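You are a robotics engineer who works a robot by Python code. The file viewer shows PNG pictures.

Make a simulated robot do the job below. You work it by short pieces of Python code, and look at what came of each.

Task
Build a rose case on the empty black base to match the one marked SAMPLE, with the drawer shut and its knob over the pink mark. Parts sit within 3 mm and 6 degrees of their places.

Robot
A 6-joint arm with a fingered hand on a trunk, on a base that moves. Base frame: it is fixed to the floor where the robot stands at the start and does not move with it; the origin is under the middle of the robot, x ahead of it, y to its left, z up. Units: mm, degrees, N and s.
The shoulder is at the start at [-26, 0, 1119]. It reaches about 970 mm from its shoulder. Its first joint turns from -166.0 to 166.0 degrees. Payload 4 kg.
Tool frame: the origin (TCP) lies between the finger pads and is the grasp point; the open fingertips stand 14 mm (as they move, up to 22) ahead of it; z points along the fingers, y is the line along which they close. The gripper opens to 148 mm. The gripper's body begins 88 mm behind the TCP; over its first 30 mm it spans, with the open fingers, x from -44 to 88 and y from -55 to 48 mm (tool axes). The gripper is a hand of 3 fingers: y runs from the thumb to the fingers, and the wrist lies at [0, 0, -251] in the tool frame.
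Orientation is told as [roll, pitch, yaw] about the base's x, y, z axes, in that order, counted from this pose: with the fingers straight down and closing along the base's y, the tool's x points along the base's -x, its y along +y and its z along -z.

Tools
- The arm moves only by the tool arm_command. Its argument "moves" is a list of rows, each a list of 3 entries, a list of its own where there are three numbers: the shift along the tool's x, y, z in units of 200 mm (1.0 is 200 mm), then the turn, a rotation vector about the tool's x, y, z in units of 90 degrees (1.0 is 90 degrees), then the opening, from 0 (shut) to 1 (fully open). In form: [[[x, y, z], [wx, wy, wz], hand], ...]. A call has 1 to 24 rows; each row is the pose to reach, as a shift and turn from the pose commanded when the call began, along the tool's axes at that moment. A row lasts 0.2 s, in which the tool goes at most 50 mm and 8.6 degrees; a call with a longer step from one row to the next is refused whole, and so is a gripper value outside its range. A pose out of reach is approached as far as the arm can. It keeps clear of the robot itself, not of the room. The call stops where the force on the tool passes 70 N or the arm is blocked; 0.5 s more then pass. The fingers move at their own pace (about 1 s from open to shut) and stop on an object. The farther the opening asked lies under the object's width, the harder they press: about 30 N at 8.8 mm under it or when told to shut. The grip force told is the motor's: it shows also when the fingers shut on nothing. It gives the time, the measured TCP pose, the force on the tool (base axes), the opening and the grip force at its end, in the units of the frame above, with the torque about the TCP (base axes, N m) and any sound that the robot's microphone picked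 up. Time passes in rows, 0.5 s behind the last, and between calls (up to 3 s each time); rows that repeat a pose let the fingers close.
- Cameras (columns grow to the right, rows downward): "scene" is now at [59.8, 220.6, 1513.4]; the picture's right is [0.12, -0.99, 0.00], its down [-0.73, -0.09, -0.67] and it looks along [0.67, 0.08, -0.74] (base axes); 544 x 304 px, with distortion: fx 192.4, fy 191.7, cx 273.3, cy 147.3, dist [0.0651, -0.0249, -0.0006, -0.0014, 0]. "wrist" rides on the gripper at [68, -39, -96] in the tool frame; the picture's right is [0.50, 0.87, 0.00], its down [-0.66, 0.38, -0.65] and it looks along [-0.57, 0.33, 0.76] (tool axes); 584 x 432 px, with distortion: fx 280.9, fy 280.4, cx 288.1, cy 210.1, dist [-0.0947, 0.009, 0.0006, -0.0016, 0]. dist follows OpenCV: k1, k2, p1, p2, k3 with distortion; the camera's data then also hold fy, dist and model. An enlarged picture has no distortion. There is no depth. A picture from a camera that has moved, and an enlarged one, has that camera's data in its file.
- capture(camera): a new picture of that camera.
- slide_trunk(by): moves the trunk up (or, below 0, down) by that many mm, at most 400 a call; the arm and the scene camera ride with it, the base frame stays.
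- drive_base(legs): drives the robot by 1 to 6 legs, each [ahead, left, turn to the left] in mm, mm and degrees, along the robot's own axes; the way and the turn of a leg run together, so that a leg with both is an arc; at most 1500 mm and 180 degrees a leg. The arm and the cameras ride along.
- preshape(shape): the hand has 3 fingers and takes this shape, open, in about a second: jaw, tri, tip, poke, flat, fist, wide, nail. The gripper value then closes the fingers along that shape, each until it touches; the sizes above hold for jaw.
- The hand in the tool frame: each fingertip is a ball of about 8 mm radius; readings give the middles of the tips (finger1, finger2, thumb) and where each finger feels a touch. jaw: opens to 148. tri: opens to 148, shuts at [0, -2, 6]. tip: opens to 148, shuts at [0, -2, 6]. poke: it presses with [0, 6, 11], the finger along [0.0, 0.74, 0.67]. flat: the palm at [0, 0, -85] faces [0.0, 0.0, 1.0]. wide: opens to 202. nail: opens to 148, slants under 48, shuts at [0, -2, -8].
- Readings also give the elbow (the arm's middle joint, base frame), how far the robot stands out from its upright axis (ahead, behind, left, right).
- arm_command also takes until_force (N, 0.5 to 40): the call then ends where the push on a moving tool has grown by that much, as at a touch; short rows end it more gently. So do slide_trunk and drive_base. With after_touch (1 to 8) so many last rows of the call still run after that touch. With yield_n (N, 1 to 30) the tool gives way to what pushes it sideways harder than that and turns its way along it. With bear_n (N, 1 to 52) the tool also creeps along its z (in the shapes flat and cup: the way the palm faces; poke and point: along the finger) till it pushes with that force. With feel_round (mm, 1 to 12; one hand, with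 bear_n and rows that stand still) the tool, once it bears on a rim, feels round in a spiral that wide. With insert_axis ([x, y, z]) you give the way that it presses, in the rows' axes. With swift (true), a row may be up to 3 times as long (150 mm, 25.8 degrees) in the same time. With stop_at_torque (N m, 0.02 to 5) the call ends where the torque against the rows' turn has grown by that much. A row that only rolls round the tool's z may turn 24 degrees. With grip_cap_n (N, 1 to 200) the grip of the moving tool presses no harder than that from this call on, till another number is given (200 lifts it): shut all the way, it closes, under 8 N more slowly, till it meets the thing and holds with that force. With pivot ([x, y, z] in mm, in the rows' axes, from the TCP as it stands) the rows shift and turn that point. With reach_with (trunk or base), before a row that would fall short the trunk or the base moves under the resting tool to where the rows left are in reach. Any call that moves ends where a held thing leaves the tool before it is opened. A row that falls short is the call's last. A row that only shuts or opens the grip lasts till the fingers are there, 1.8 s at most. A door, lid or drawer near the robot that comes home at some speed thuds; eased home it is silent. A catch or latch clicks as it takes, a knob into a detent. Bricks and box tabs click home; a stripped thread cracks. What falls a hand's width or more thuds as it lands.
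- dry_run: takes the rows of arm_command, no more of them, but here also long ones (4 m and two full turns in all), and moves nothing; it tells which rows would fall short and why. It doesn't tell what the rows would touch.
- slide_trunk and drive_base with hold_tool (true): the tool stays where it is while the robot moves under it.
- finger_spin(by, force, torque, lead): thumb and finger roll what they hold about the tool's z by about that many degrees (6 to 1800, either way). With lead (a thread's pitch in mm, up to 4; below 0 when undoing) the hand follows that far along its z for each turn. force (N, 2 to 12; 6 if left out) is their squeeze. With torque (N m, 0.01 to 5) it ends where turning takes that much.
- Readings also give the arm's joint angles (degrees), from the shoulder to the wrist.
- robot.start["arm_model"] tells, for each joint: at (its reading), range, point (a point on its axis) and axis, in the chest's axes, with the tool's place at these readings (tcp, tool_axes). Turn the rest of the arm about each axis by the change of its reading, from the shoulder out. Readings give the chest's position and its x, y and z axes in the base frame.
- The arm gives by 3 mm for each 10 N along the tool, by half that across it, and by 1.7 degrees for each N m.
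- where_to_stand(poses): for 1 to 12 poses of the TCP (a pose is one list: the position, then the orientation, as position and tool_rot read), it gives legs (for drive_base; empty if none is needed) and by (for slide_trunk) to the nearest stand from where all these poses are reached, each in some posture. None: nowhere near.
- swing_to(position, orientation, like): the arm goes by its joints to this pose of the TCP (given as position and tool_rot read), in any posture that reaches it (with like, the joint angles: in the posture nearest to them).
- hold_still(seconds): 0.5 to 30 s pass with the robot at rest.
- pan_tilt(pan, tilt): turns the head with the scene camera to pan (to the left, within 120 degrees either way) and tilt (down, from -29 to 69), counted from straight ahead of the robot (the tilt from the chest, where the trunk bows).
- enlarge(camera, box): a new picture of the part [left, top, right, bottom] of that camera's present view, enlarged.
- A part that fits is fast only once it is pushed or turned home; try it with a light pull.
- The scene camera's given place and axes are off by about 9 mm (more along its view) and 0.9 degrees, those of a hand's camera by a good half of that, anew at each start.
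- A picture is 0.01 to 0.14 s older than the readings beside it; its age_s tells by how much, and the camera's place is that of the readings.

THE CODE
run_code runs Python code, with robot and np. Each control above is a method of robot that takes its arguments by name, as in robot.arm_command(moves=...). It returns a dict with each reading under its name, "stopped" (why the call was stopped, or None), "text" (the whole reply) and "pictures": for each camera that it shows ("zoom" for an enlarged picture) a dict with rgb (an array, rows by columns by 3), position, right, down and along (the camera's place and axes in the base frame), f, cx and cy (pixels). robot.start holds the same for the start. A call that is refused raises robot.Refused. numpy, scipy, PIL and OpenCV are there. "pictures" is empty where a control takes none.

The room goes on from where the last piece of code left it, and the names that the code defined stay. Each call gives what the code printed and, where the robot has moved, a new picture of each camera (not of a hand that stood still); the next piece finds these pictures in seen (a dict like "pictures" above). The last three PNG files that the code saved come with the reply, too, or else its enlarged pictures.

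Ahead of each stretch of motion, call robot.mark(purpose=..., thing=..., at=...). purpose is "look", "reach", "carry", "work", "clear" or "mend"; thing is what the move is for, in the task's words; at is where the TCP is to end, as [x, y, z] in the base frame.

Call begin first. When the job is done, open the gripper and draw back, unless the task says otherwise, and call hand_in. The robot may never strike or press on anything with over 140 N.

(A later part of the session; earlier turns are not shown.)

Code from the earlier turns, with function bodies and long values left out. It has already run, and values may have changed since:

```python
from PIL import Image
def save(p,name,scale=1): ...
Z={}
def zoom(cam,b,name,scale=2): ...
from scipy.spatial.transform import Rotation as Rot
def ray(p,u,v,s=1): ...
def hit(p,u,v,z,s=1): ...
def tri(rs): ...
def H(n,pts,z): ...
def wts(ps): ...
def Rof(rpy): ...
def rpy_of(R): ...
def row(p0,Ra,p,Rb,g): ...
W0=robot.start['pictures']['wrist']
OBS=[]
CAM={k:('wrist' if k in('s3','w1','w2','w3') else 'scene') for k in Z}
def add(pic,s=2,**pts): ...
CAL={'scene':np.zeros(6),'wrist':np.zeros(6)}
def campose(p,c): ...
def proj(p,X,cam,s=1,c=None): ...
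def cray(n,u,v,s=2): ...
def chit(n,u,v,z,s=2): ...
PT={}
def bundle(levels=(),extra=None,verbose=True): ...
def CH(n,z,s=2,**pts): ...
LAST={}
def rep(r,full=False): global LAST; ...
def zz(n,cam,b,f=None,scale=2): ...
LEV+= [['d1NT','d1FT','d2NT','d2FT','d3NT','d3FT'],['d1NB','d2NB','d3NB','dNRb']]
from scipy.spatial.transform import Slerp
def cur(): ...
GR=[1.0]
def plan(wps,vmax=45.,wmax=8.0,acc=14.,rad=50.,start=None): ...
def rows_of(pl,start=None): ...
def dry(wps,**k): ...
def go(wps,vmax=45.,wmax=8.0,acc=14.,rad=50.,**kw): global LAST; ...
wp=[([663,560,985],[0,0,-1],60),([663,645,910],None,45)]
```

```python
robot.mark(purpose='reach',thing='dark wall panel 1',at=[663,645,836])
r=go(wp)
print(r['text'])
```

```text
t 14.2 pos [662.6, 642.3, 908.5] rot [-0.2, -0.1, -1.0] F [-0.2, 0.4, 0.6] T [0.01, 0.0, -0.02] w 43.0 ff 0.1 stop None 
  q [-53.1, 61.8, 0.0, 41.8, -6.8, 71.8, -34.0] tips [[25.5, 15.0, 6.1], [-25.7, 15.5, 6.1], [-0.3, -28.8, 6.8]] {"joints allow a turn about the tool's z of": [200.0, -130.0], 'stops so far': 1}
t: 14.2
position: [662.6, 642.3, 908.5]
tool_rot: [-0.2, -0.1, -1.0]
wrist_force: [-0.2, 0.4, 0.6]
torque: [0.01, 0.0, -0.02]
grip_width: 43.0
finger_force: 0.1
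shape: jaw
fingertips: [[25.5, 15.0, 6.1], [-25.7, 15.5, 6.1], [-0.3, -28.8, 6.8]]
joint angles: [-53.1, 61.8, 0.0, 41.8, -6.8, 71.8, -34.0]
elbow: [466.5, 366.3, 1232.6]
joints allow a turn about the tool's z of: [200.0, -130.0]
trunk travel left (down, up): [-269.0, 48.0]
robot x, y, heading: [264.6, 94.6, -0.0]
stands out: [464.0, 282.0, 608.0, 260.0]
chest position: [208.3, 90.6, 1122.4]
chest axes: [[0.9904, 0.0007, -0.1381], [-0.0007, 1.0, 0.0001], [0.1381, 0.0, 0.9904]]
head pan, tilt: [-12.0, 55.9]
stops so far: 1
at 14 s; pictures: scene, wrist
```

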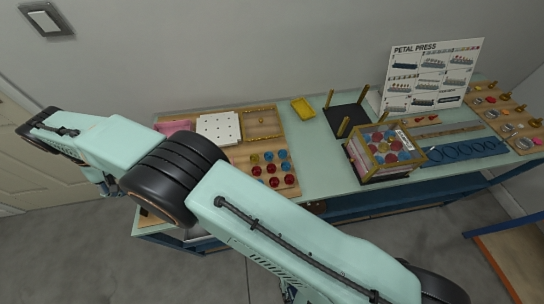

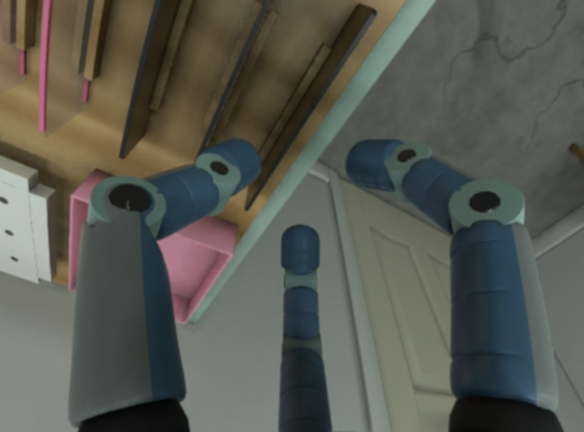

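```python
Z['W1']=seen['wrist'];CAM['W1']='wrist'
zz('w8','wrist',[100,0,400,225],'a.png')
zz('w9','wrist',[0,130,270,335],'b.png')
zz('s7','scene',[75,150,175,215],'c.png')
```

```text
at 14 s; pictures: a.png, b.png, c.png
```

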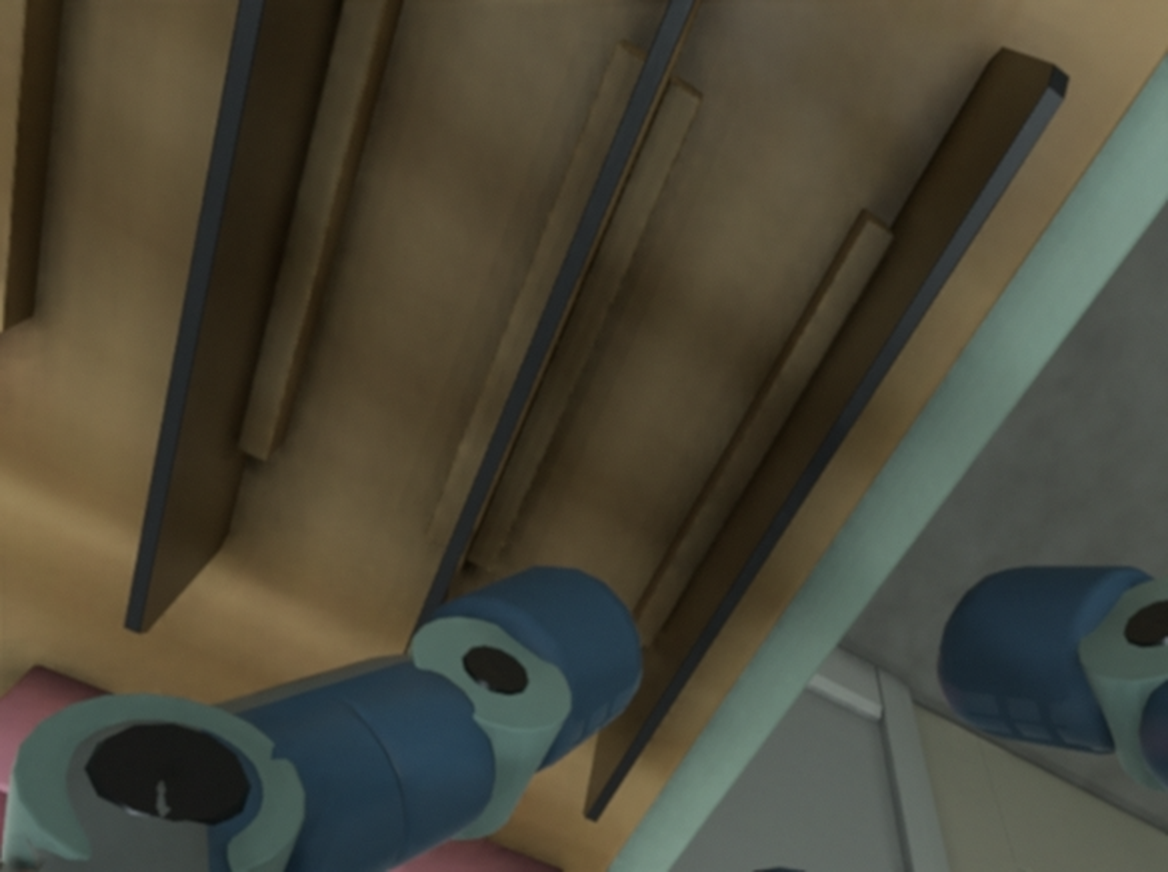

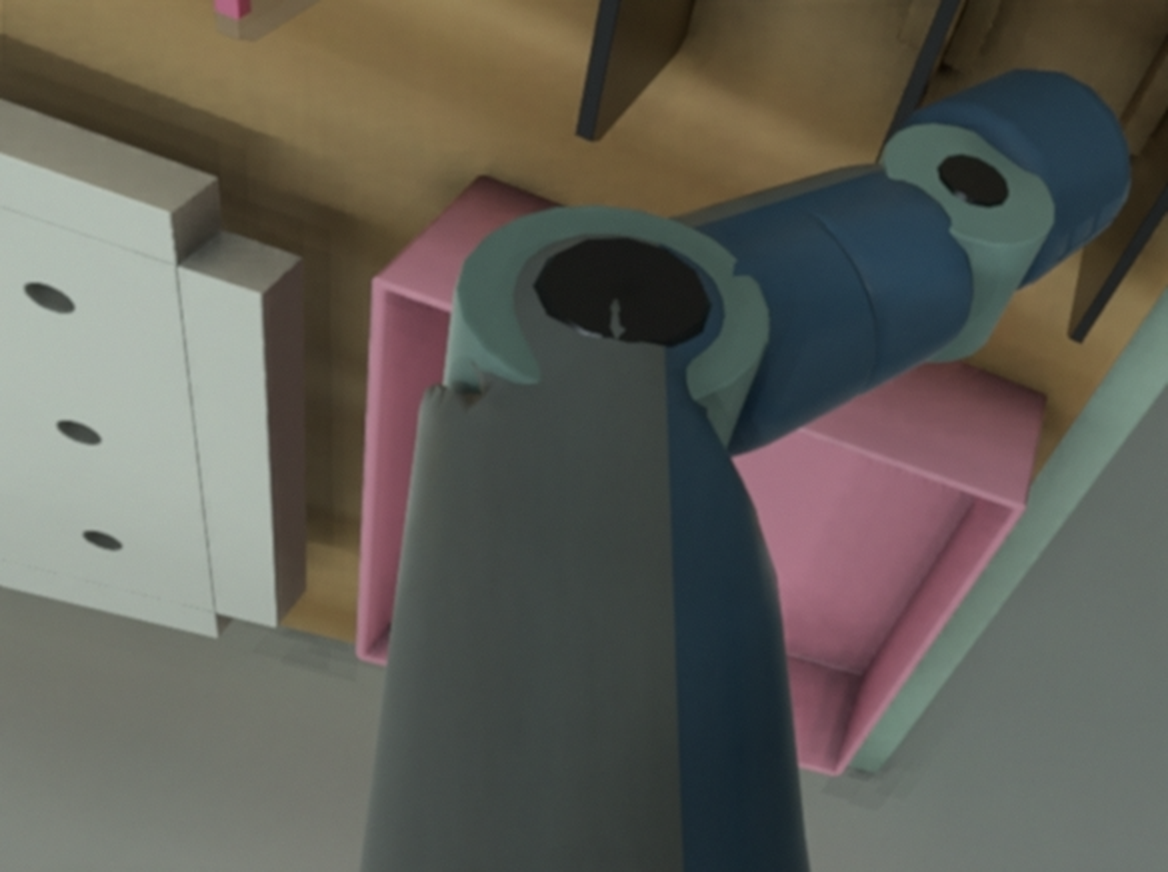

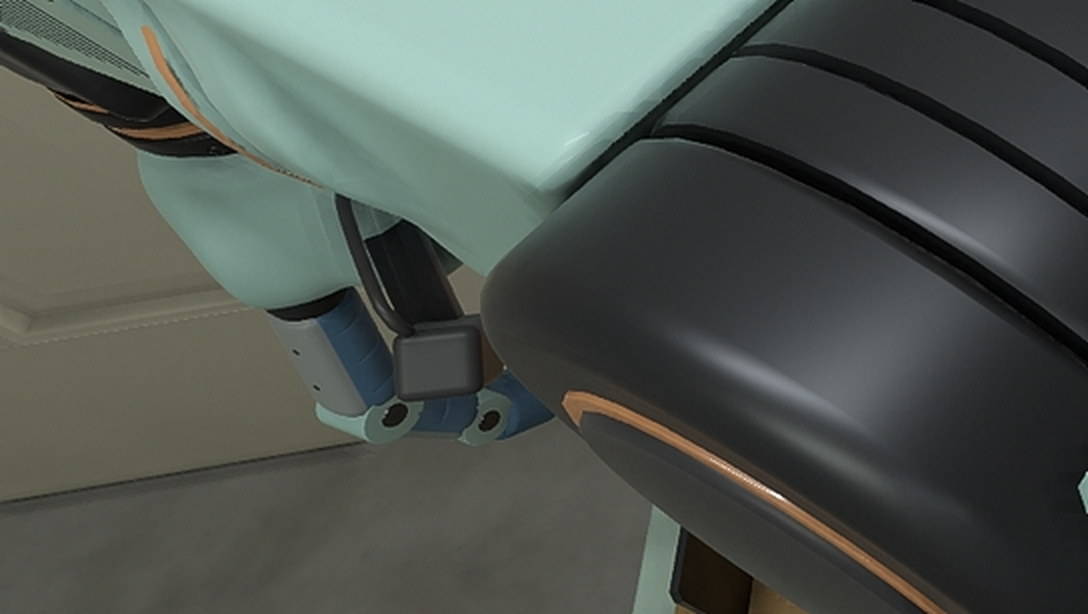

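```python
zz('w10','wrist',[190,120,440,305],'a.png')
add('w8',d1NT=(1056,92),d1FT=(594,818),d3FT=(135,628),d1NB=(1005,48))
add('w9',hNL=(49,297.5),hML=(79,432.5),hFL=(102.5,540),pNL=(171,213),pNLb=(218,178),pLN=(263,292),pLF=(277,627),pFL=(218,637),dNR=(374,279),dNRb=(483,176),dNL=(1025,505),dFL=(836,775),dFR=(357,658))
bundle(LEV,verbose=False)
def tool2w(X,r=None):
    r=r or LAST;return np.array(r['position'])+np.atleast_2d(X)@Rof(r['tool_rot']).T
from PIL import ImageDraw
def overlay(n,f,pts=(),lines=(),circ=(),s=2,col=(255,255,0)):
    p=Z[n];im=Image.fromarray(np.asarray(p['rgb']).astype(np.uint8));im=im.resize((im.width*s,im.height*s),Image.LANCZOS);d=ImageDraw.Draw(im)
    for X in pts:
        u,v=proj(p,X,CAM[n],s)[0];d.line([u-5,v,u+5,v],fill=(0,255,0));d.line([u,v-5,u,v+5],fill=(0,255,0))
    for L in lines:
        L=np.array(L,float);L=np.concatenate([np.linspace(L[i],L[i+1],12) for i in range(len(L)-1)])
        o,R=campose(p,CAL[CAM[n]]);L=L[(L-o)@R[:,2]>10]
        if len(L)>1: d.line([tuple(q) for q in proj(p,L,CAM[n],s)],fill=col)
    for X,r in circ:
        o,R=campose(p,CAL[CAM[n]]);w=X-o;D=np.linalg.norm(w);w/=D;a=np.cross(w,[.3,.5,.8]);a/=np.linalg.norm(a);b=np.cross(w,a)
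        t=np.linspace(0,2*np.pi,40);L=X+r*D/np.sqrt(D*D-r*r)*(np.outer(np.cos(t),a)+np.outer(np.sin(t),b))
        d.line([tuple(q) for q in proj(p,L,CAM[n],s)],fill=(255,0,0))
    im.save(f)
overlay('w10','a.png',circ=[(X,8) for X in tool2w(LAST['fingertips'])])
for n in ['d1NT','d1FT','d1NB','hMM','pNL','pNR','pFL','pLN','pRN']: print(n,PT[n])
```

```text
cal [0.02, 0.54, -0.39, 6.18, -0.84, 21.8, -0.75, -0.12, -0.31, -4.74, 0.97, -6.8] 
sd [0.05, 0.03, 0.03, 1.82, 2.19, 3.51, 0.03, 0.04, 0.03, 1.11, 1.95, 3.72] rms 0.8813183685002348
  bad ('w2', 'dNRb') [-2.8 -4.3]
  bad ('b2', 'sNL') [-1.3 10.3]
  bad ('b2', 'sFL') [2.4 3.3]
  bad ('b2', 'sbFL') [-0.6  4.4]
  bad ('b2', 'bNL') [-5.7  5.9]
  bad ('s2', 'bNL') [ 4.  -0.9]
  bad ('k3', 'brNR') [-0.5  5.6]
  bad ('k3', 'rbNR') [-0.5  5.1]
d1NT [585.4 645.4 839.7]
d1FT [743.4 643.4 839.7]
d1NB [583.3 644.4 799.1]
hMM [900.7 391.2 832.8]
pNL [811.  467.1 832.5]
pNR [808.4 317.2 832.8]
pFL [991.8 464.5 833.1]
pLN [826.4 482.8 832.4]
pRN [823.7 300.9 832.7]
at 14 s; pictures: a.png
```

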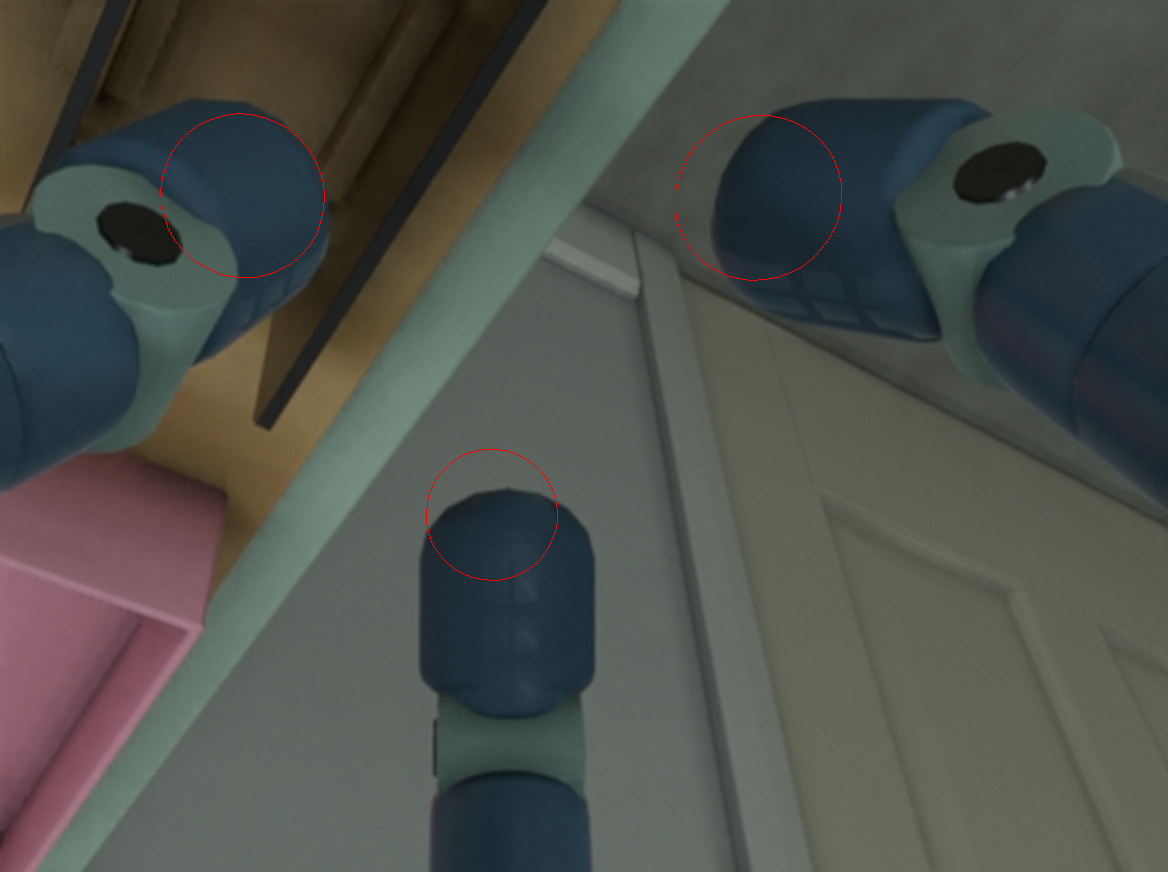

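```python
POSE={}  # picture -> reading
POSE['w10']=POSE['w8']=POSE['w9']=POSE['W1']=LAST
def tray(n,u,v,s=2,c=None):
    p=dict(Z[n]);o,R=campose(p,CAL[CAM[n]] if c is None else c);p.update(position=o,right=R[:,0],down=R[:,1],along=R[:,2]);o,d=ray(p,u,v,s)
    r=POSE[n];Rt=Rof(r['tool_rot']);return Rt.T@(o-np.array(r['position'])),Rt.T@d
print(tray('w10',584,432))
def dist_ray(o,d,X): return np.linalg.norm(np.cross(X-o,d))
def extra(P,c):
    T=np.array(POSE['w10']['fingertips']);r=[]
    a=dist_ray(*tray('w10',330,215,2,c['wrist']),T[2]);b=dist_ray(*tray('w10',712,228,2,c['wrist']),T[0])
    sa=np.sign(1);
    # signed distances of the tangent rays from the tip centres
    def sd(u,v,X,du,dv):
        o,d=tray('w10',u,v,2,c['wrist']);o2,d2=tray('w10',u+du,v+dv,2,c['wrist']);n=d2-d*(d2@d);n/=np.linalg.norm(n);return (o-X)@n
    a=sd(330,215,T[2],1,0);b=sd(712,228,T[0],-1,0);m=sd(508,620,T[1],1,0);t=sd(508,488,T[1],0,-1)
    extra.v=(a,b,m,t)
    return np.array([(a-b)/0.4,m/0.25,(a-8)/1.,(b-8)/1.,(t-8)/1.5])
bundle(LEV,extra,verbose=False);print(extra.v)
for n in ['d1NT','d1FT','d1NB','hMM','pNL','pNR','pFL','pLN','pRN']: print(n,PT[n])
def hub(n,u,v,az,w,s=2):
    o,d=tray(n,u,v,s);e=np.array([np.cos(np.radians(az)),np.sin(np.radians(az)),0]);nn=np.array([-e[1],e[0],0]);nn*=np.sign(o@nn)
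    X=o+d*(w-o@nn)/(d@nn);return round(X@e,1),round(X[2],1)
for w in (9,11):
    print(w,'distal',hub('w10',140,234,-90,w),hub('w10',1000,173,30,w),'knuckle',hub('w8',168,773,-90,w),hub('W1',486,202,30,w,1))
```

```text
(array([  67.9,  -44. , -102.4]), array([-0.5,  0.4,  0.7]))
cal [-0.02, 0.52, -0.35, 8.27, -2.43, 20.57, -0.74, -0.08, -0.3, -6.8, 1.38, -8.17] 
sd [0.05, 0.03, 0.03, 0.9, 1.39, 2.44, 0.03, 0.04, 0.03, 0.26, 1.45, 2.6] rms 0.9155751134324899
  bad ('w2', 'dNRb') [-2.7 -3.9]
  bad ('b2', 'sNL') [-2.7  9.2]
  bad ('b2', 'bNL') [-6.4  5.7]
  bad ('s2', 'bNL') [ 4.3 -0.7]
  bad ('k3', 'brNR') [-0.5  5.7]
  bad ('k3', 'rbNR') [-0.5  4.9]
  bad ('w7', 'lNL') [ 0.  -4.5]
  bad ('k4', 'd1NT') [ 2.6 -3.6]
(np.float64(6.427884936065427), np.float64(5.940454078967952), np.float64(0.006546626776384902), np.float64(2.7927349616390997))
d1NT [585.8 643.5 841.5]
d1FT [743.2 641.3 841.6]
d1NB [583.6 642.5 800.7]
hMM [900.8 389.4 834.1]
pNL [811.1 465.4 833.9]
pNR [808.5 315.4 834.1]
pFL [992.  462.7 834.3]
pLN [826.5 481.  833.7]
pRN [823.7 299.  834. ]
9 distal (np.float64(40.1), np.float64(-21.3)) (np.float64(46.7), np.float64(-17.4)) knuckle (np.float64(59.2), np.float64(-49.4)) (np.float64(58.0), np.float64(-49.9))
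11 distal (np.float64(40.3), np.float64(-24.2)) (np.float64(46.4), np.float64(-20.1)) knuckle (np.float64(58.8), np.float64(-51.3)) (np.float64(57.3), np.float64(-51.5))
at 14 s; pictures: none, as the robot has not moved
```

```python
r=go([([664.5,646.5,839],[0,0,-0.8],33)],vmax=22,acc=8)
def snap(n,cam='wrist',b=None,f=None,scale=2):
    if b is None:
        p=robot.capture(camera=cam)['pictures'][cam];Z[n]=p;CAM[n]=cam
        if f: save(p,f,scale)
    else: p=zz(n,cam,b,f,scale)
    POSE[n]=LAST;return p
snap('w11','wrist',[150,90,450,312],'a.png');snap('w12','wrist',None,'b.png');
```

```text
t 15.7 pos [664.9, 647.7, 835.9] rot [-0.1, -0.1, -1.0] F [0.5, -0.2, -0.4] T [0.0, 0.03, 0.0] w 33.0 ff 0.0 stop None 
  q [-52.6, 69.1, 0.0, 38.8, -7.0, 67.5, -34.0] tips [[21.3, 12.4, 7.0], [-19.9, 11.9, 5.9], [-0.2, -23.9, 6.2]] {"joints allow a turn about the tool's z of": [200.0, -130.0], 'stops so far': 1}
at 16 s; pictures: scene, wrist, a.png, b.png
```

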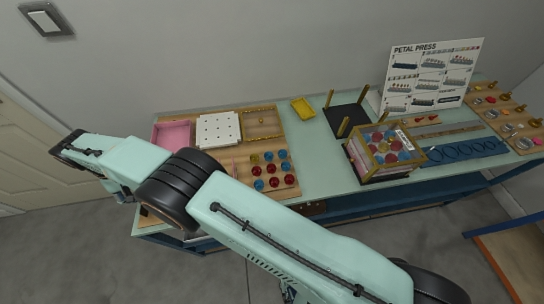

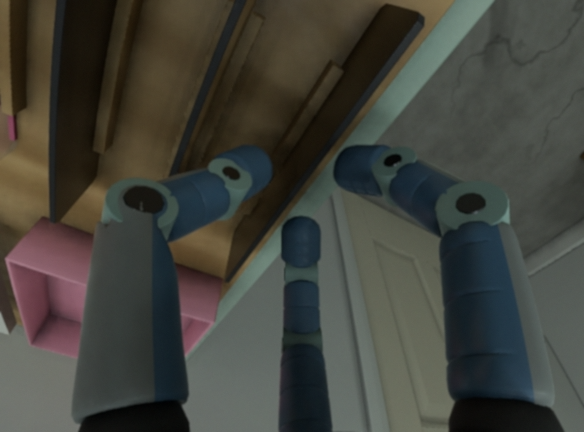

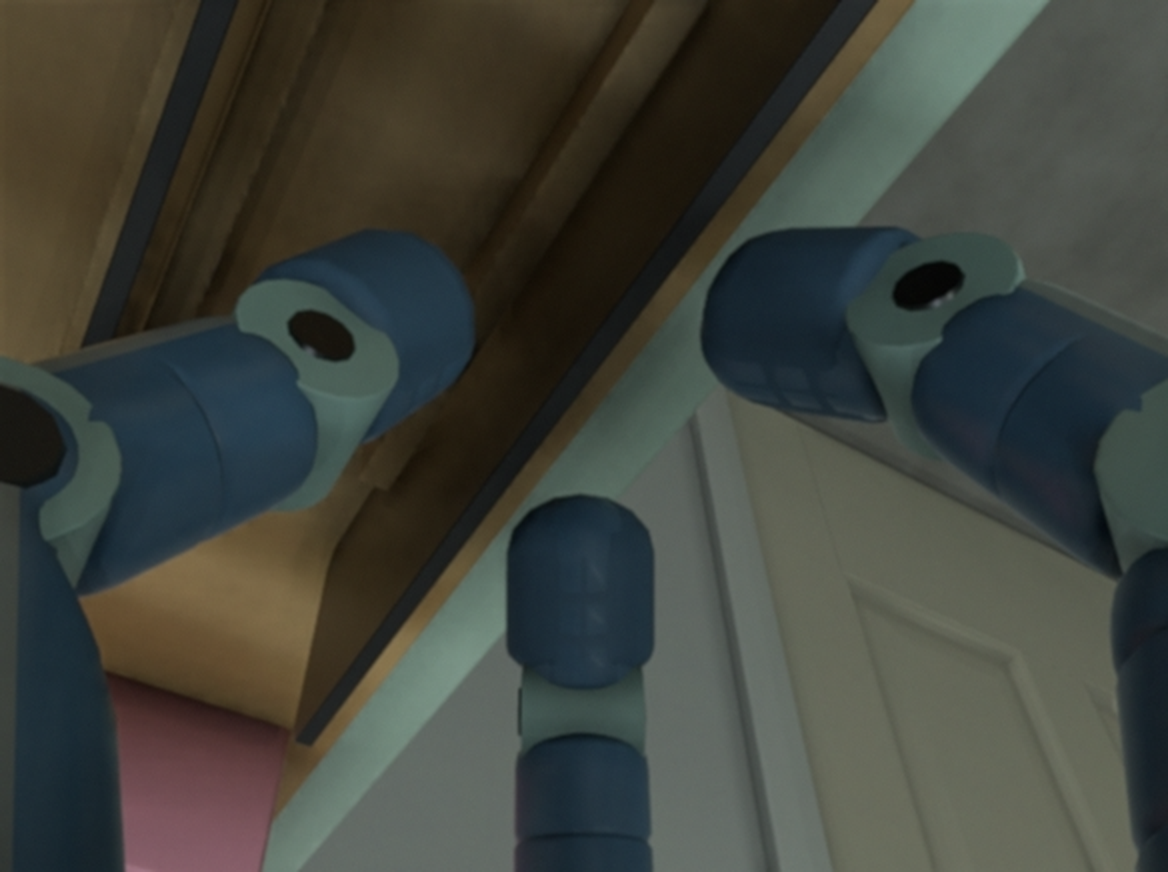

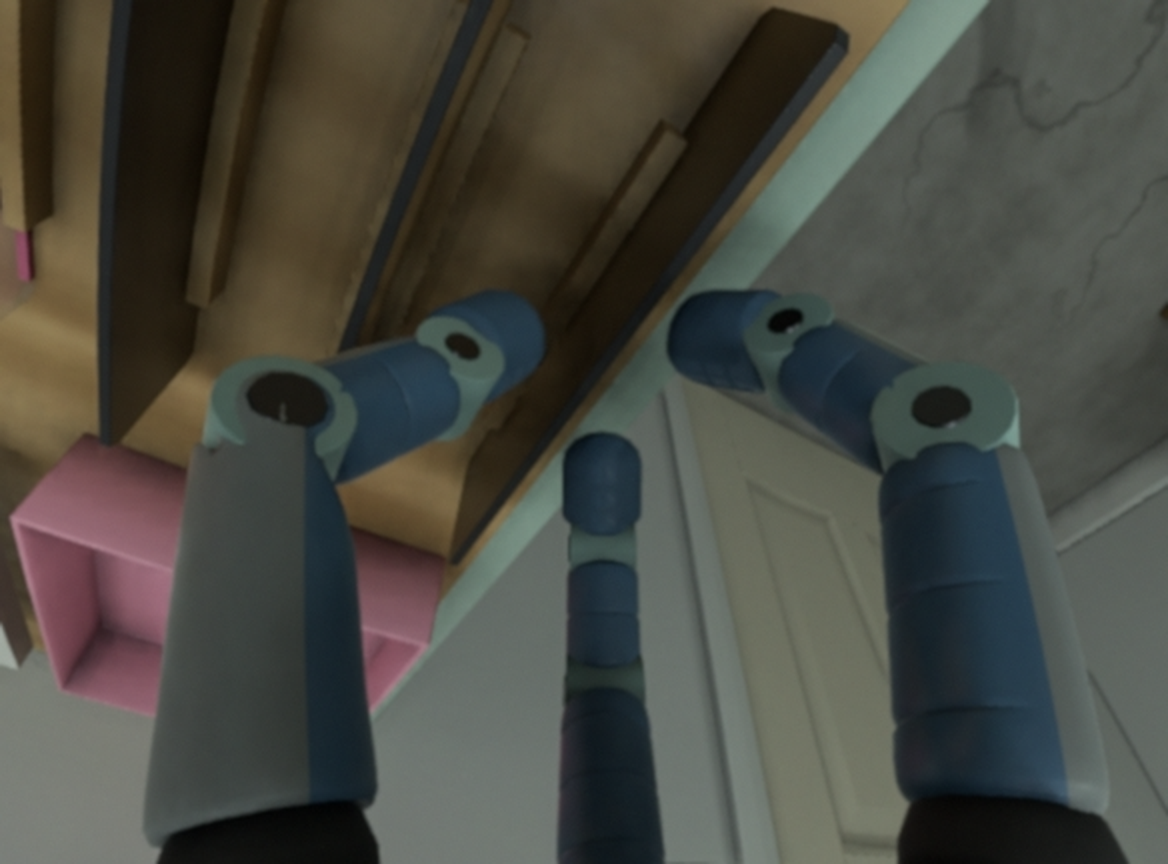

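```python
r=robot.capture(camera='wrist');print(r['text']);print(r.keys())
np.set_printoptions(precision=2)
for n in ('W1','w8','w10','w11','w12'):
    p=Z[n];rr=POSE[n];Rt=Rof(rr['tool_rot']);print(n,p['position'],Rt.T@(p['position']-np.array(rr['position'])),Rt.T@p['along'],Rt.T@p['right'])
```

```text
taken
dict_keys(['stopped', 'text', 'taken', 'pictures'])
W1 [ 594.7  605.8 1005.1] [ 67.08 -38.02 -96.59] [-0.57  0.33  0.76] [ 0.5   0.87 -0.  ]
w8 [ 594.7  605.8 1005.1] [ 67.08 -38.02 -96.59] [-0.57  0.33  0.76] [ 0.5   0.87 -0.  ]
w10 [ 594.7  605.8 1005.1] [ 67.08 -38.02 -96.59] [-0.57  0.33  0.76] [ 0.5   0.87 -0.  ]
w11 [597.2 611.3 933.5] [ 66.88 -37.75 -97.65] [-0.57  0.33  0.76] [0.5  0.87 0.  ]
w12 [597.2 611.3 933.5] [ 66.88 -37.75 -97.65] [-0.57  0.33  0.76] [0.5  0.87 0.  ]
at 16 s; pictures: none, as the robot has not moved
```

```python
np.set_printoptions(precision=1)
def w2t(X,r=None):
    r=r or LAST;return (np.atleast_2d(X)-np.array(r['position']))@Rof(r['tool_rot'])
snap('w13','wrist',[360,0,460,75],'a.png');snap('w14','wrist',[180,225,280,300],'b.png');
for nm,a,b in [('d1FT',(594,818),(456,562)),('d1NT',(1056,92),(840,45)),('d3FT',(135,628),(105,443))]:
    X,e=tri([cray('w8',*a),cray('w12',*b)]);print(nm,X,e,w2t(X))
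for nm,a,b in [('dNR',(374,279),(12,517)),('dNL',(1025,505),(431,643)),('dNRb',(483,176),(85,435))]:
    X,e=tri([cray('w9',*a),cray('w12',*b)]);print(nm,X,e,w2t(X))
```

```text
d1FT [743.8 641.7 840.8] [0.1, 0.1] [[-79.   -4.6  -4.8]]
d1NT [585.9 643.1 841.3] [0.1, 0.1] [[78.9 -6.  -5.5]]
d3FT [740.9 541.3 842.4] [0.1, 0.1] [[ -77.9 -105.    -6.2]]
dNR [803.7 505.7 839. ] [0.4, 0.4] [[-141.2 -139.5   -2.6]]
dNL [807.  654.1 837.3] [0.4, 0.4] [[-141.9    8.8   -1.1]]
dNRb [800.8 507.7 801.2] [0.1, 0.1] [[-138.3 -137.6   35.2]]
at 16 s; pictures: a.png, b.png
```

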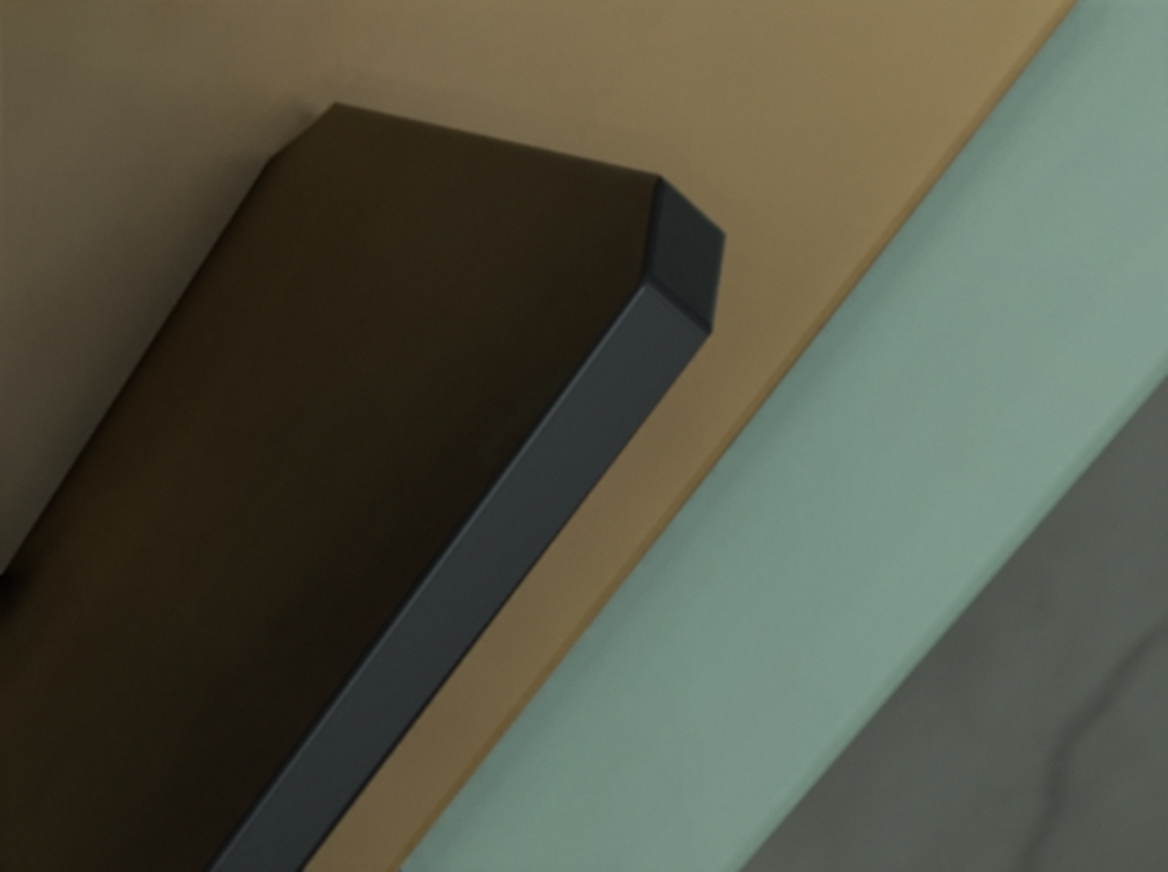

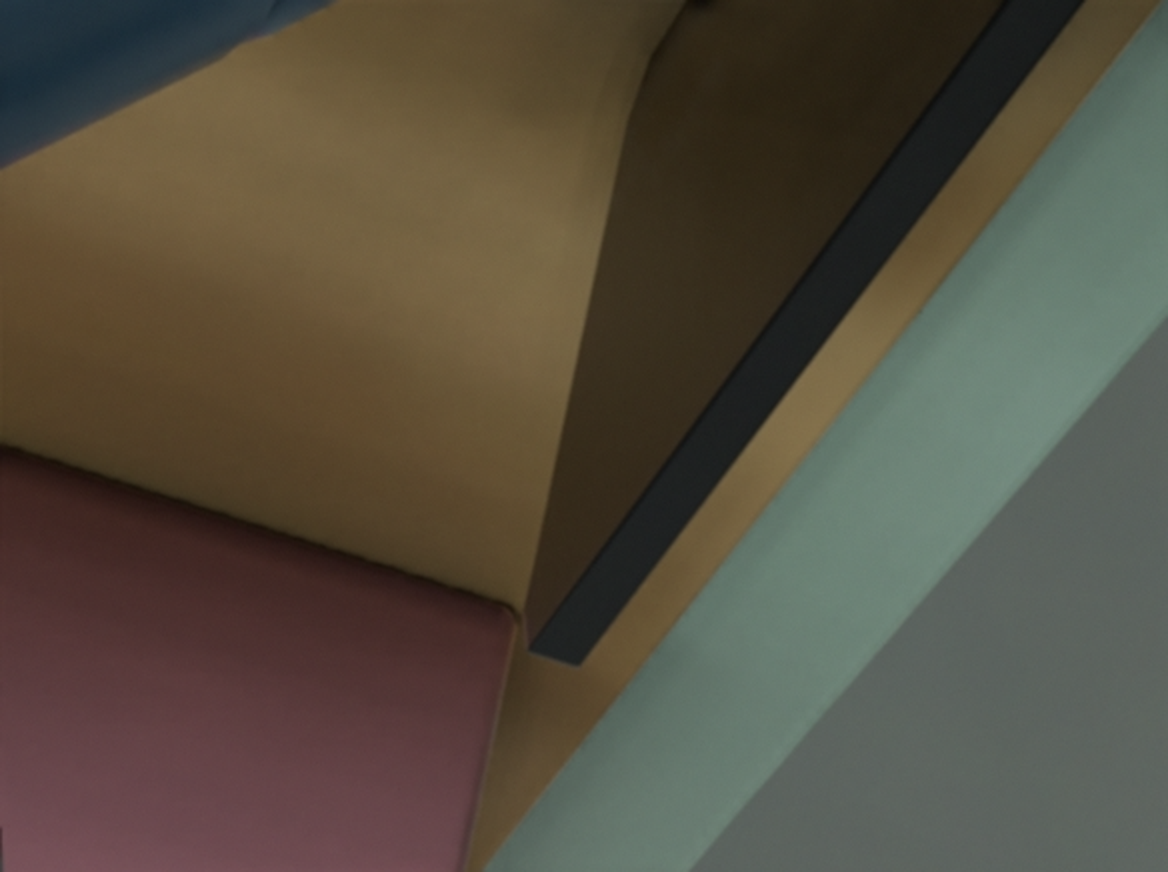

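```python
def step(rows,**kw):
    """rows: list of (world shift from the commanded pose, opening mm or None[, world rotvec deg])"""
    p0,Ra=cur();m=[]
    for q in rows:
        g=GR[0] if q[1] is None else q[1]/148.;GR[0]=g
        w=(Ra.T@np.array(q[2],float)/90).tolist() if len(q)>2 else [0,0,0]
        m.append([(Ra.T@np.array(q[0],float)/200).tolist(),w,g])
    r=robot.arm_command(moves=m,**kw)
    if r['stopped']: print(r['text'])
    return rep(r)
r=step([([0,-1.2,0],22),([0,-1.2,0],0)],grip_cap_n=20)
print(r['text'])
snap('w15','wrist',None,'a.png');
```

```text
t 17.3 pos [664.1, 648.1, 838.3] rot [-0.1, -0.1, -0.9] F [-0.5, -0.1, -0.2] T [-0.01, 0.03, 0.0] w 3.0 ff 20.2 stop None 
  q [-52.6, 68.6, 0.0, 39.6, -7.0, 67.1, -34.0] tips [[8.3, 5.1, 4.8], [-5.4, 5.3, 6.1], [-0.2, -9.6, 6.3]] {'touch': [[6.3, 1.0, 5.1], [-3.6, -0.5, 6.1], [-0.6, -5.7, 6.2]], "joints allow a turn about the tool's z of": [200.0, -130.0], 'stops so far': 1}
t: 17.3
position: [664.1, 648.1, 838.3]
tool_rot: [-0.1, -0.1, -0.9]
wrist_force: [-0.5, -0.1, -0.2]
torque: [-0.01, 0.03, 0.0]
grip_width: 3.0
finger_force: 20.2
shape: jaw
fingertips: [[8.3, 5.1, 4.8], [-5.4, 5.3, 6.1], [-0.2, -9.6, 6.3]]
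touch: [[6.3, 1.0, 5.1], [-3.6, -0.5, 6.1], [-0.6, -5.7, 6.2]]
joint angles: [-52.6, 68.6, 0.0, 39.6, -7.0, 67.1, -34.0]
elbow: [471.0, 377.5, 1188.2]
joints allow a turn about the tool's z of: [200.0, -130.0]
trunk travel left (down, up): [-269.0, 48.0]
robot x, y, heading: [264.6, 94.6, -0.0]
stands out: [455.0, 282.0, 613.0, 260.0]
chest position: [208.3, 90.7, 1122.3]
chest axes: [[0.9904, 0.0007, -0.1382], [-0.0007, 1.0, 0.0], [0.1382, 0.0001, 0.9904]]
head pan, tilt: [-12.0, 55.9]
stops so far: 1
at 17 s; pictures: scene, wrist, a.png
```

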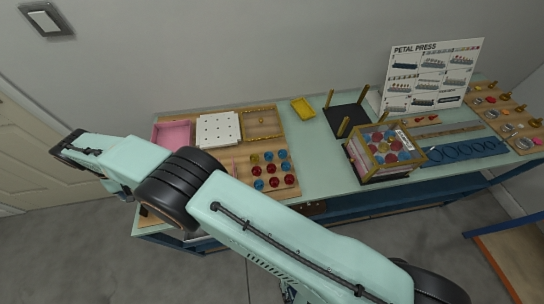

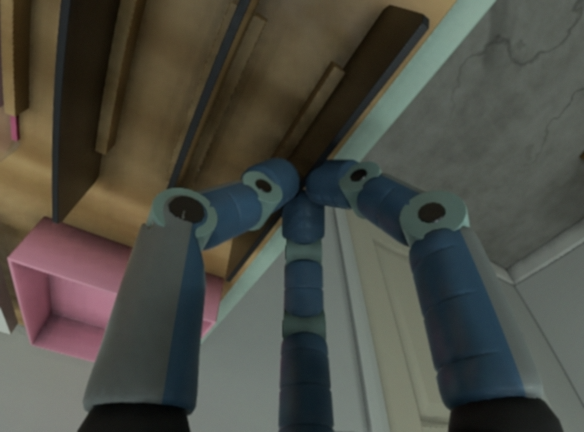

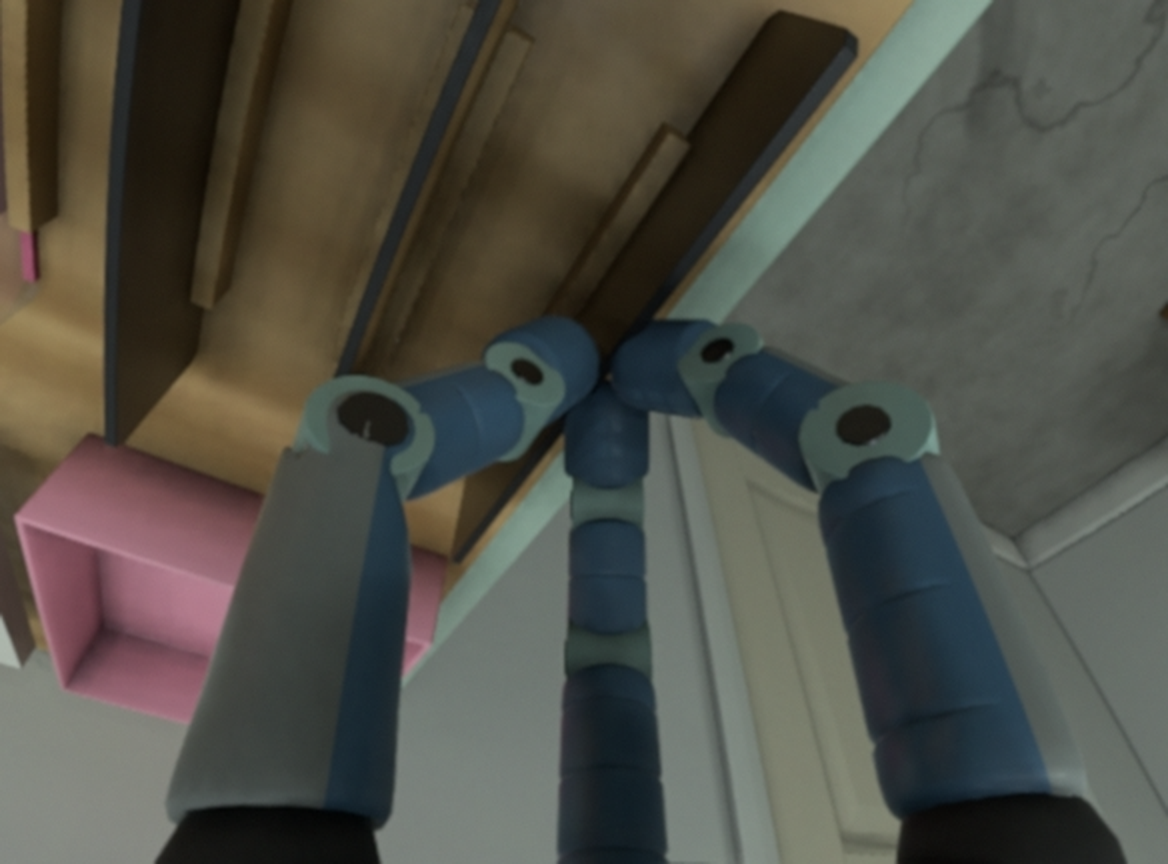

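```python
np.set_printoptions(precision=2)
for n in ('w12','w15'):
    p=Z[n];rr=POSE[n];Rt=Rof(rr['tool_rot']);print(n,p['position'],Rt.T@(p['position']-np.array(rr['position'])),p['along']*100,p['right']*100)
np.set_printoptions(precision=1)
snap('s8','scene',[318,84,400,142],'a.png');snap('s9','scene',[338,118,430,190],'b.png');snap('s10','scene',[362,25,500,130],'c.png');
```

```text
w12 [597.2 611.3 933.5] [ 66.88 -37.75 -97.65] [ 57.21  31.48 -75.73] [-48.54  87.43  -0.34]
w15 [596.5 609.9 933.3] [ 66.83 -39.42 -95.05] [ 57.26  31.68 -75.6 ] [-48.56  87.42  -0.15]
at 17 s; pictures: a.png, b.png, c.png
```

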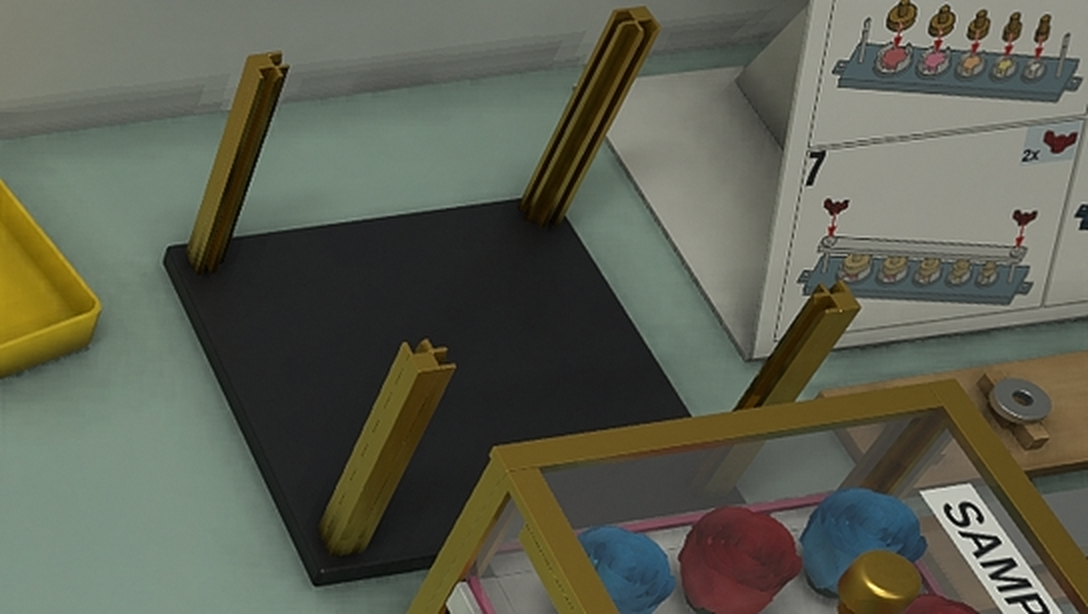

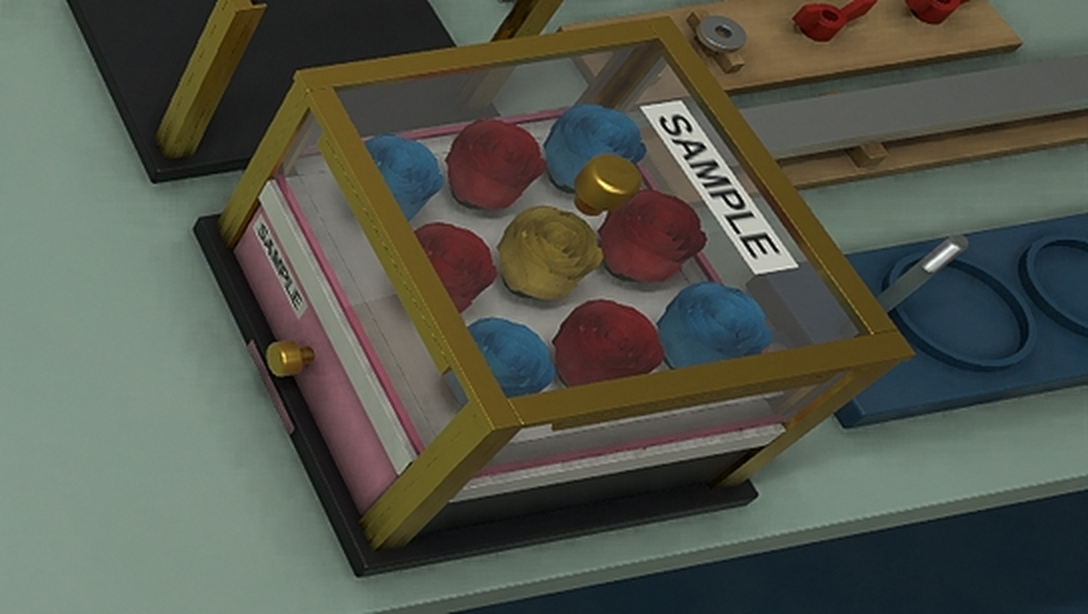

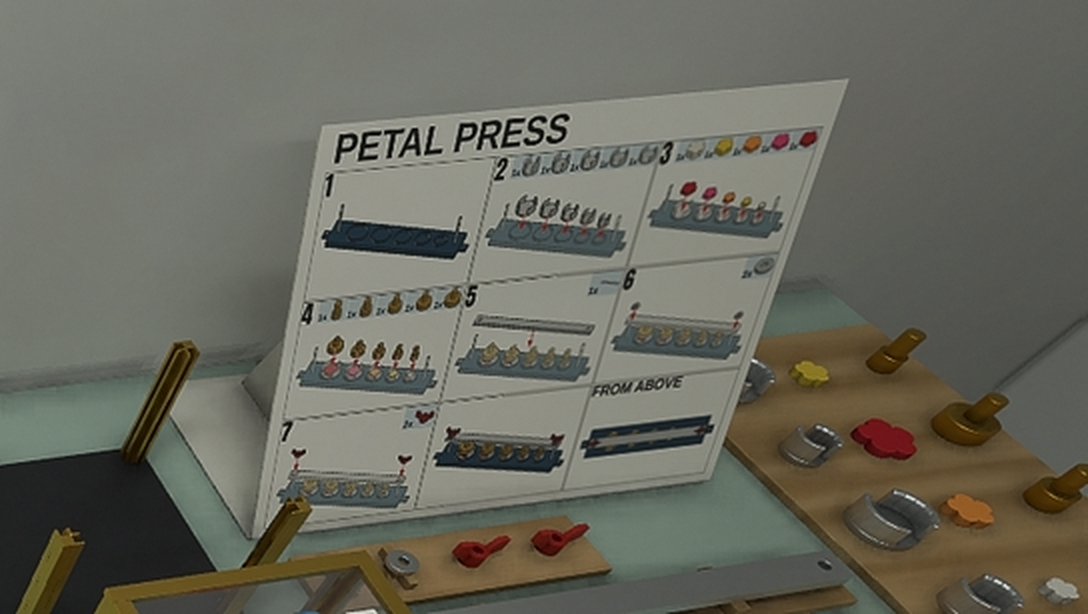

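```python
print(tri([cray('w6',757,329),cray('s8',421,373)]),tri([cray('w6',391,847),cray('s8',248,54)]))
CH('s8',917,nl=(421,373),fl=(248,54),fr=(645,6),nr=(859,306))
CH('s8',800,bfl=(166,246),bnl=(313,572),nlfoot=(328,553))
CH('s8',792,posterfoot=(750,359),pf2=(606,137))
print('poster top-left',tri([cray('s10',321,125),cray('c',119,23,1)]),'top right',tri([cray('s10',849,79),cray('c',432,49,1)]))
MOUNT=[]
def mount_add(p,rr):
    Rt=Rof(rr['tool_rot']);Rc=np.array([p['right'],p['down'],p['along']]).T
    MOUNT.append((Rt.T@(p['position']-np.array(rr['position'])),Rt.T@Rc))
mount_add(W0,robot.start)
for n in ('W1','w12','w15'): mount_add(Z[n],POSE[n])
np.set_printoptions(precision=3)
print(np.mean([m[0] for m in MOUNT],0));print(np.mean([m[1] for m in MOUNT],0).T)
np.set_printoptions(precision=1)
```

```text
(array([ 773.8, -124. ,  916.6]), [0.9, 0.9]) (array([ 956.3, -126.2,  917.3]), [0.5, 0.5])
s8 nl [ 772.4 -123.2  917. ]
s8 fl [ 955.9 -125.9  917. ]
s8 fr [ 952.3 -307.   917. ]
s8 nr [ 771.3 -303.5  917. ]
s8 bfl [ 963.4 -119.3  800. ]
s8 bnl [ 768.9 -113.6  800. ]
s8 nlfoot [ 777.  -123.7  800. ]
s8 posterfoot [ 849.  -362.9  792. ]
s8 pf2 [1000.4 -367.   792. ]
poster top-left (array([1003. , -371.9, 1051.8]), [0.2, 0.2]) top right (array([ 985.3, -793.6, 1052.6]), [0.2, 0.2])
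[ 67.123 -38.48  -96.438]
[[ 0.5    0.866  0.   ]
 [-0.656  0.379 -0.653]
 [-0.566  0.327  0.757]]
at 17 s; pictures: none, as the robot has not moved
```

```python
MT=np.array([67.5,-39.,-96.2]);MR=np.array([[0.5,0.866,0],[-0.6557,0.3786,-0.6532],[-0.5657,0.3266,0.7571]]).T
U,_,Vt=np.linalg.svd(MR);MR=U@Vt
def tcp_of(p):
    Rc=np.array([p['right'],p['down'],p['along']],float).T;U,_,Vt=np.linalg.svd(Rc);Rt=U@Vt@MR.T
    return np.array(p['position'],float)-Rt@MT,Rt
NOW=[None]
def rep(r,full=False):
    global LAST
    LAST=r
    p=r['pictures'].get('wrist') or robot.capture(camera='wrist')['pictures']['wrist']
    NOW[0]=tcp_of(p);mount_add(p,r)
    if full: print(r['text'])
    print('t',r['t'],'tcp',NOW[0][0],np.round(rpy_of(NOW[0][1]),2).tolist(),'| read',r['position'],'F',r['wrist_force'],'T',r['torque'],'w',r['grip_width'],'ff',r['finger_force'],'stop',r['stopped'],'\n  q',r['joint angles'],'tips',r['fingertips'], {k:v for k,v in r.items() if k not in robot.start and k not in('pictures','stops so far',"joints allow a turn about the tool's z of")})
    return r
def cur(): return NOW[0]
def w2t(X,n=None):
    p0,Rt=cur() if n is None else tcp_of(Z[n]);return (np.atleast_2d(X)-p0)@Rt
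def t2w(X,n=None):
    p0,Rt=cur() if n is None else tcp_of(Z[n]);return p0+np.atleast_2d(X)@Rt.T
def tray(n,u,v,s=2,c=None):
    p=dict(Z[n]);o,R=campose(p,CAL[CAM[n]] if c is None else c);p.update(position=o,right=R[:,0],down=R[:,1],along=R[:,2]);o,d=ray(p,u,v,s)
    p0,Rt=tcp_of(Z[n]);return Rt.T@(o-p0),Rt.T@d
NOW[0]=tcp_of(Z['w15']);p=cur()[0];print(p)
robot.mark(purpose='carry',thing='dark wall panel 1',at=[864,-130,836])
r=go([(p+[0,0,75],None,None),([720,480,985],None,None),([864.4,-60,985],None,None),([864.4,-129.8,968],[0,0,-0.8],None)],rad=45)
```

```text
[664.8 647.7 837.2]
t 22.4 tcp [ 866.4 -129.5  966.7] [0.31, -0.0, -0.92] | read [865.7, -129.3, 966.9] F [-0.4, -0.2, -0.5] T [0.0, -0.03, 0.02] w 2.5 ff 20.0 stop None 
  q [19.9, 47.7, 0.0, 55.1, 3.1, 69.8, -109.9] tips [[5.5, 4.5, 4.8], [-5.5, 3.6, 5.5], [0.5, -8.2, 5.6]] {'touch': [None, None, [0.3, -4.1, 5.1]]}
at 22 s; pictures: scene, wrist
```

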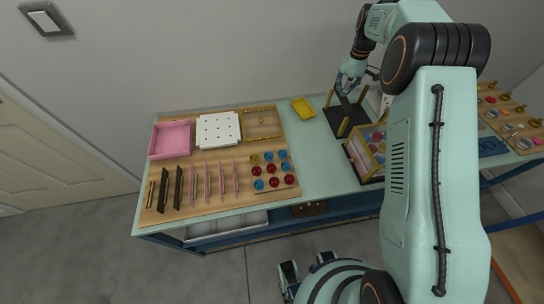

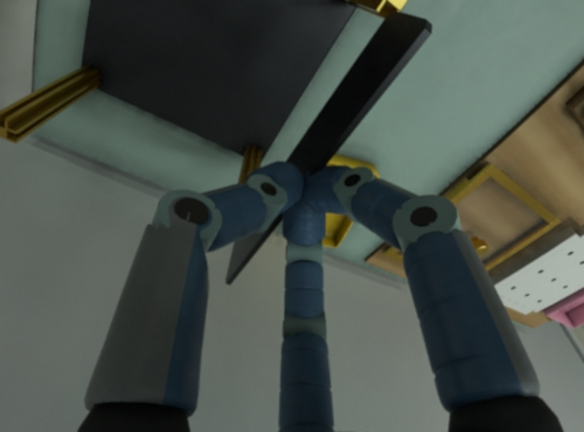

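```python
snap('w16','wrist',[345,0,445,75],'a.png');snap('w17','wrist',[170,135,350,295],'b.png');snap('s11','scene',[315,70,385,142],'c.png');
```

```text
at 22 s; pictures: a.png, b.png, c.png
```

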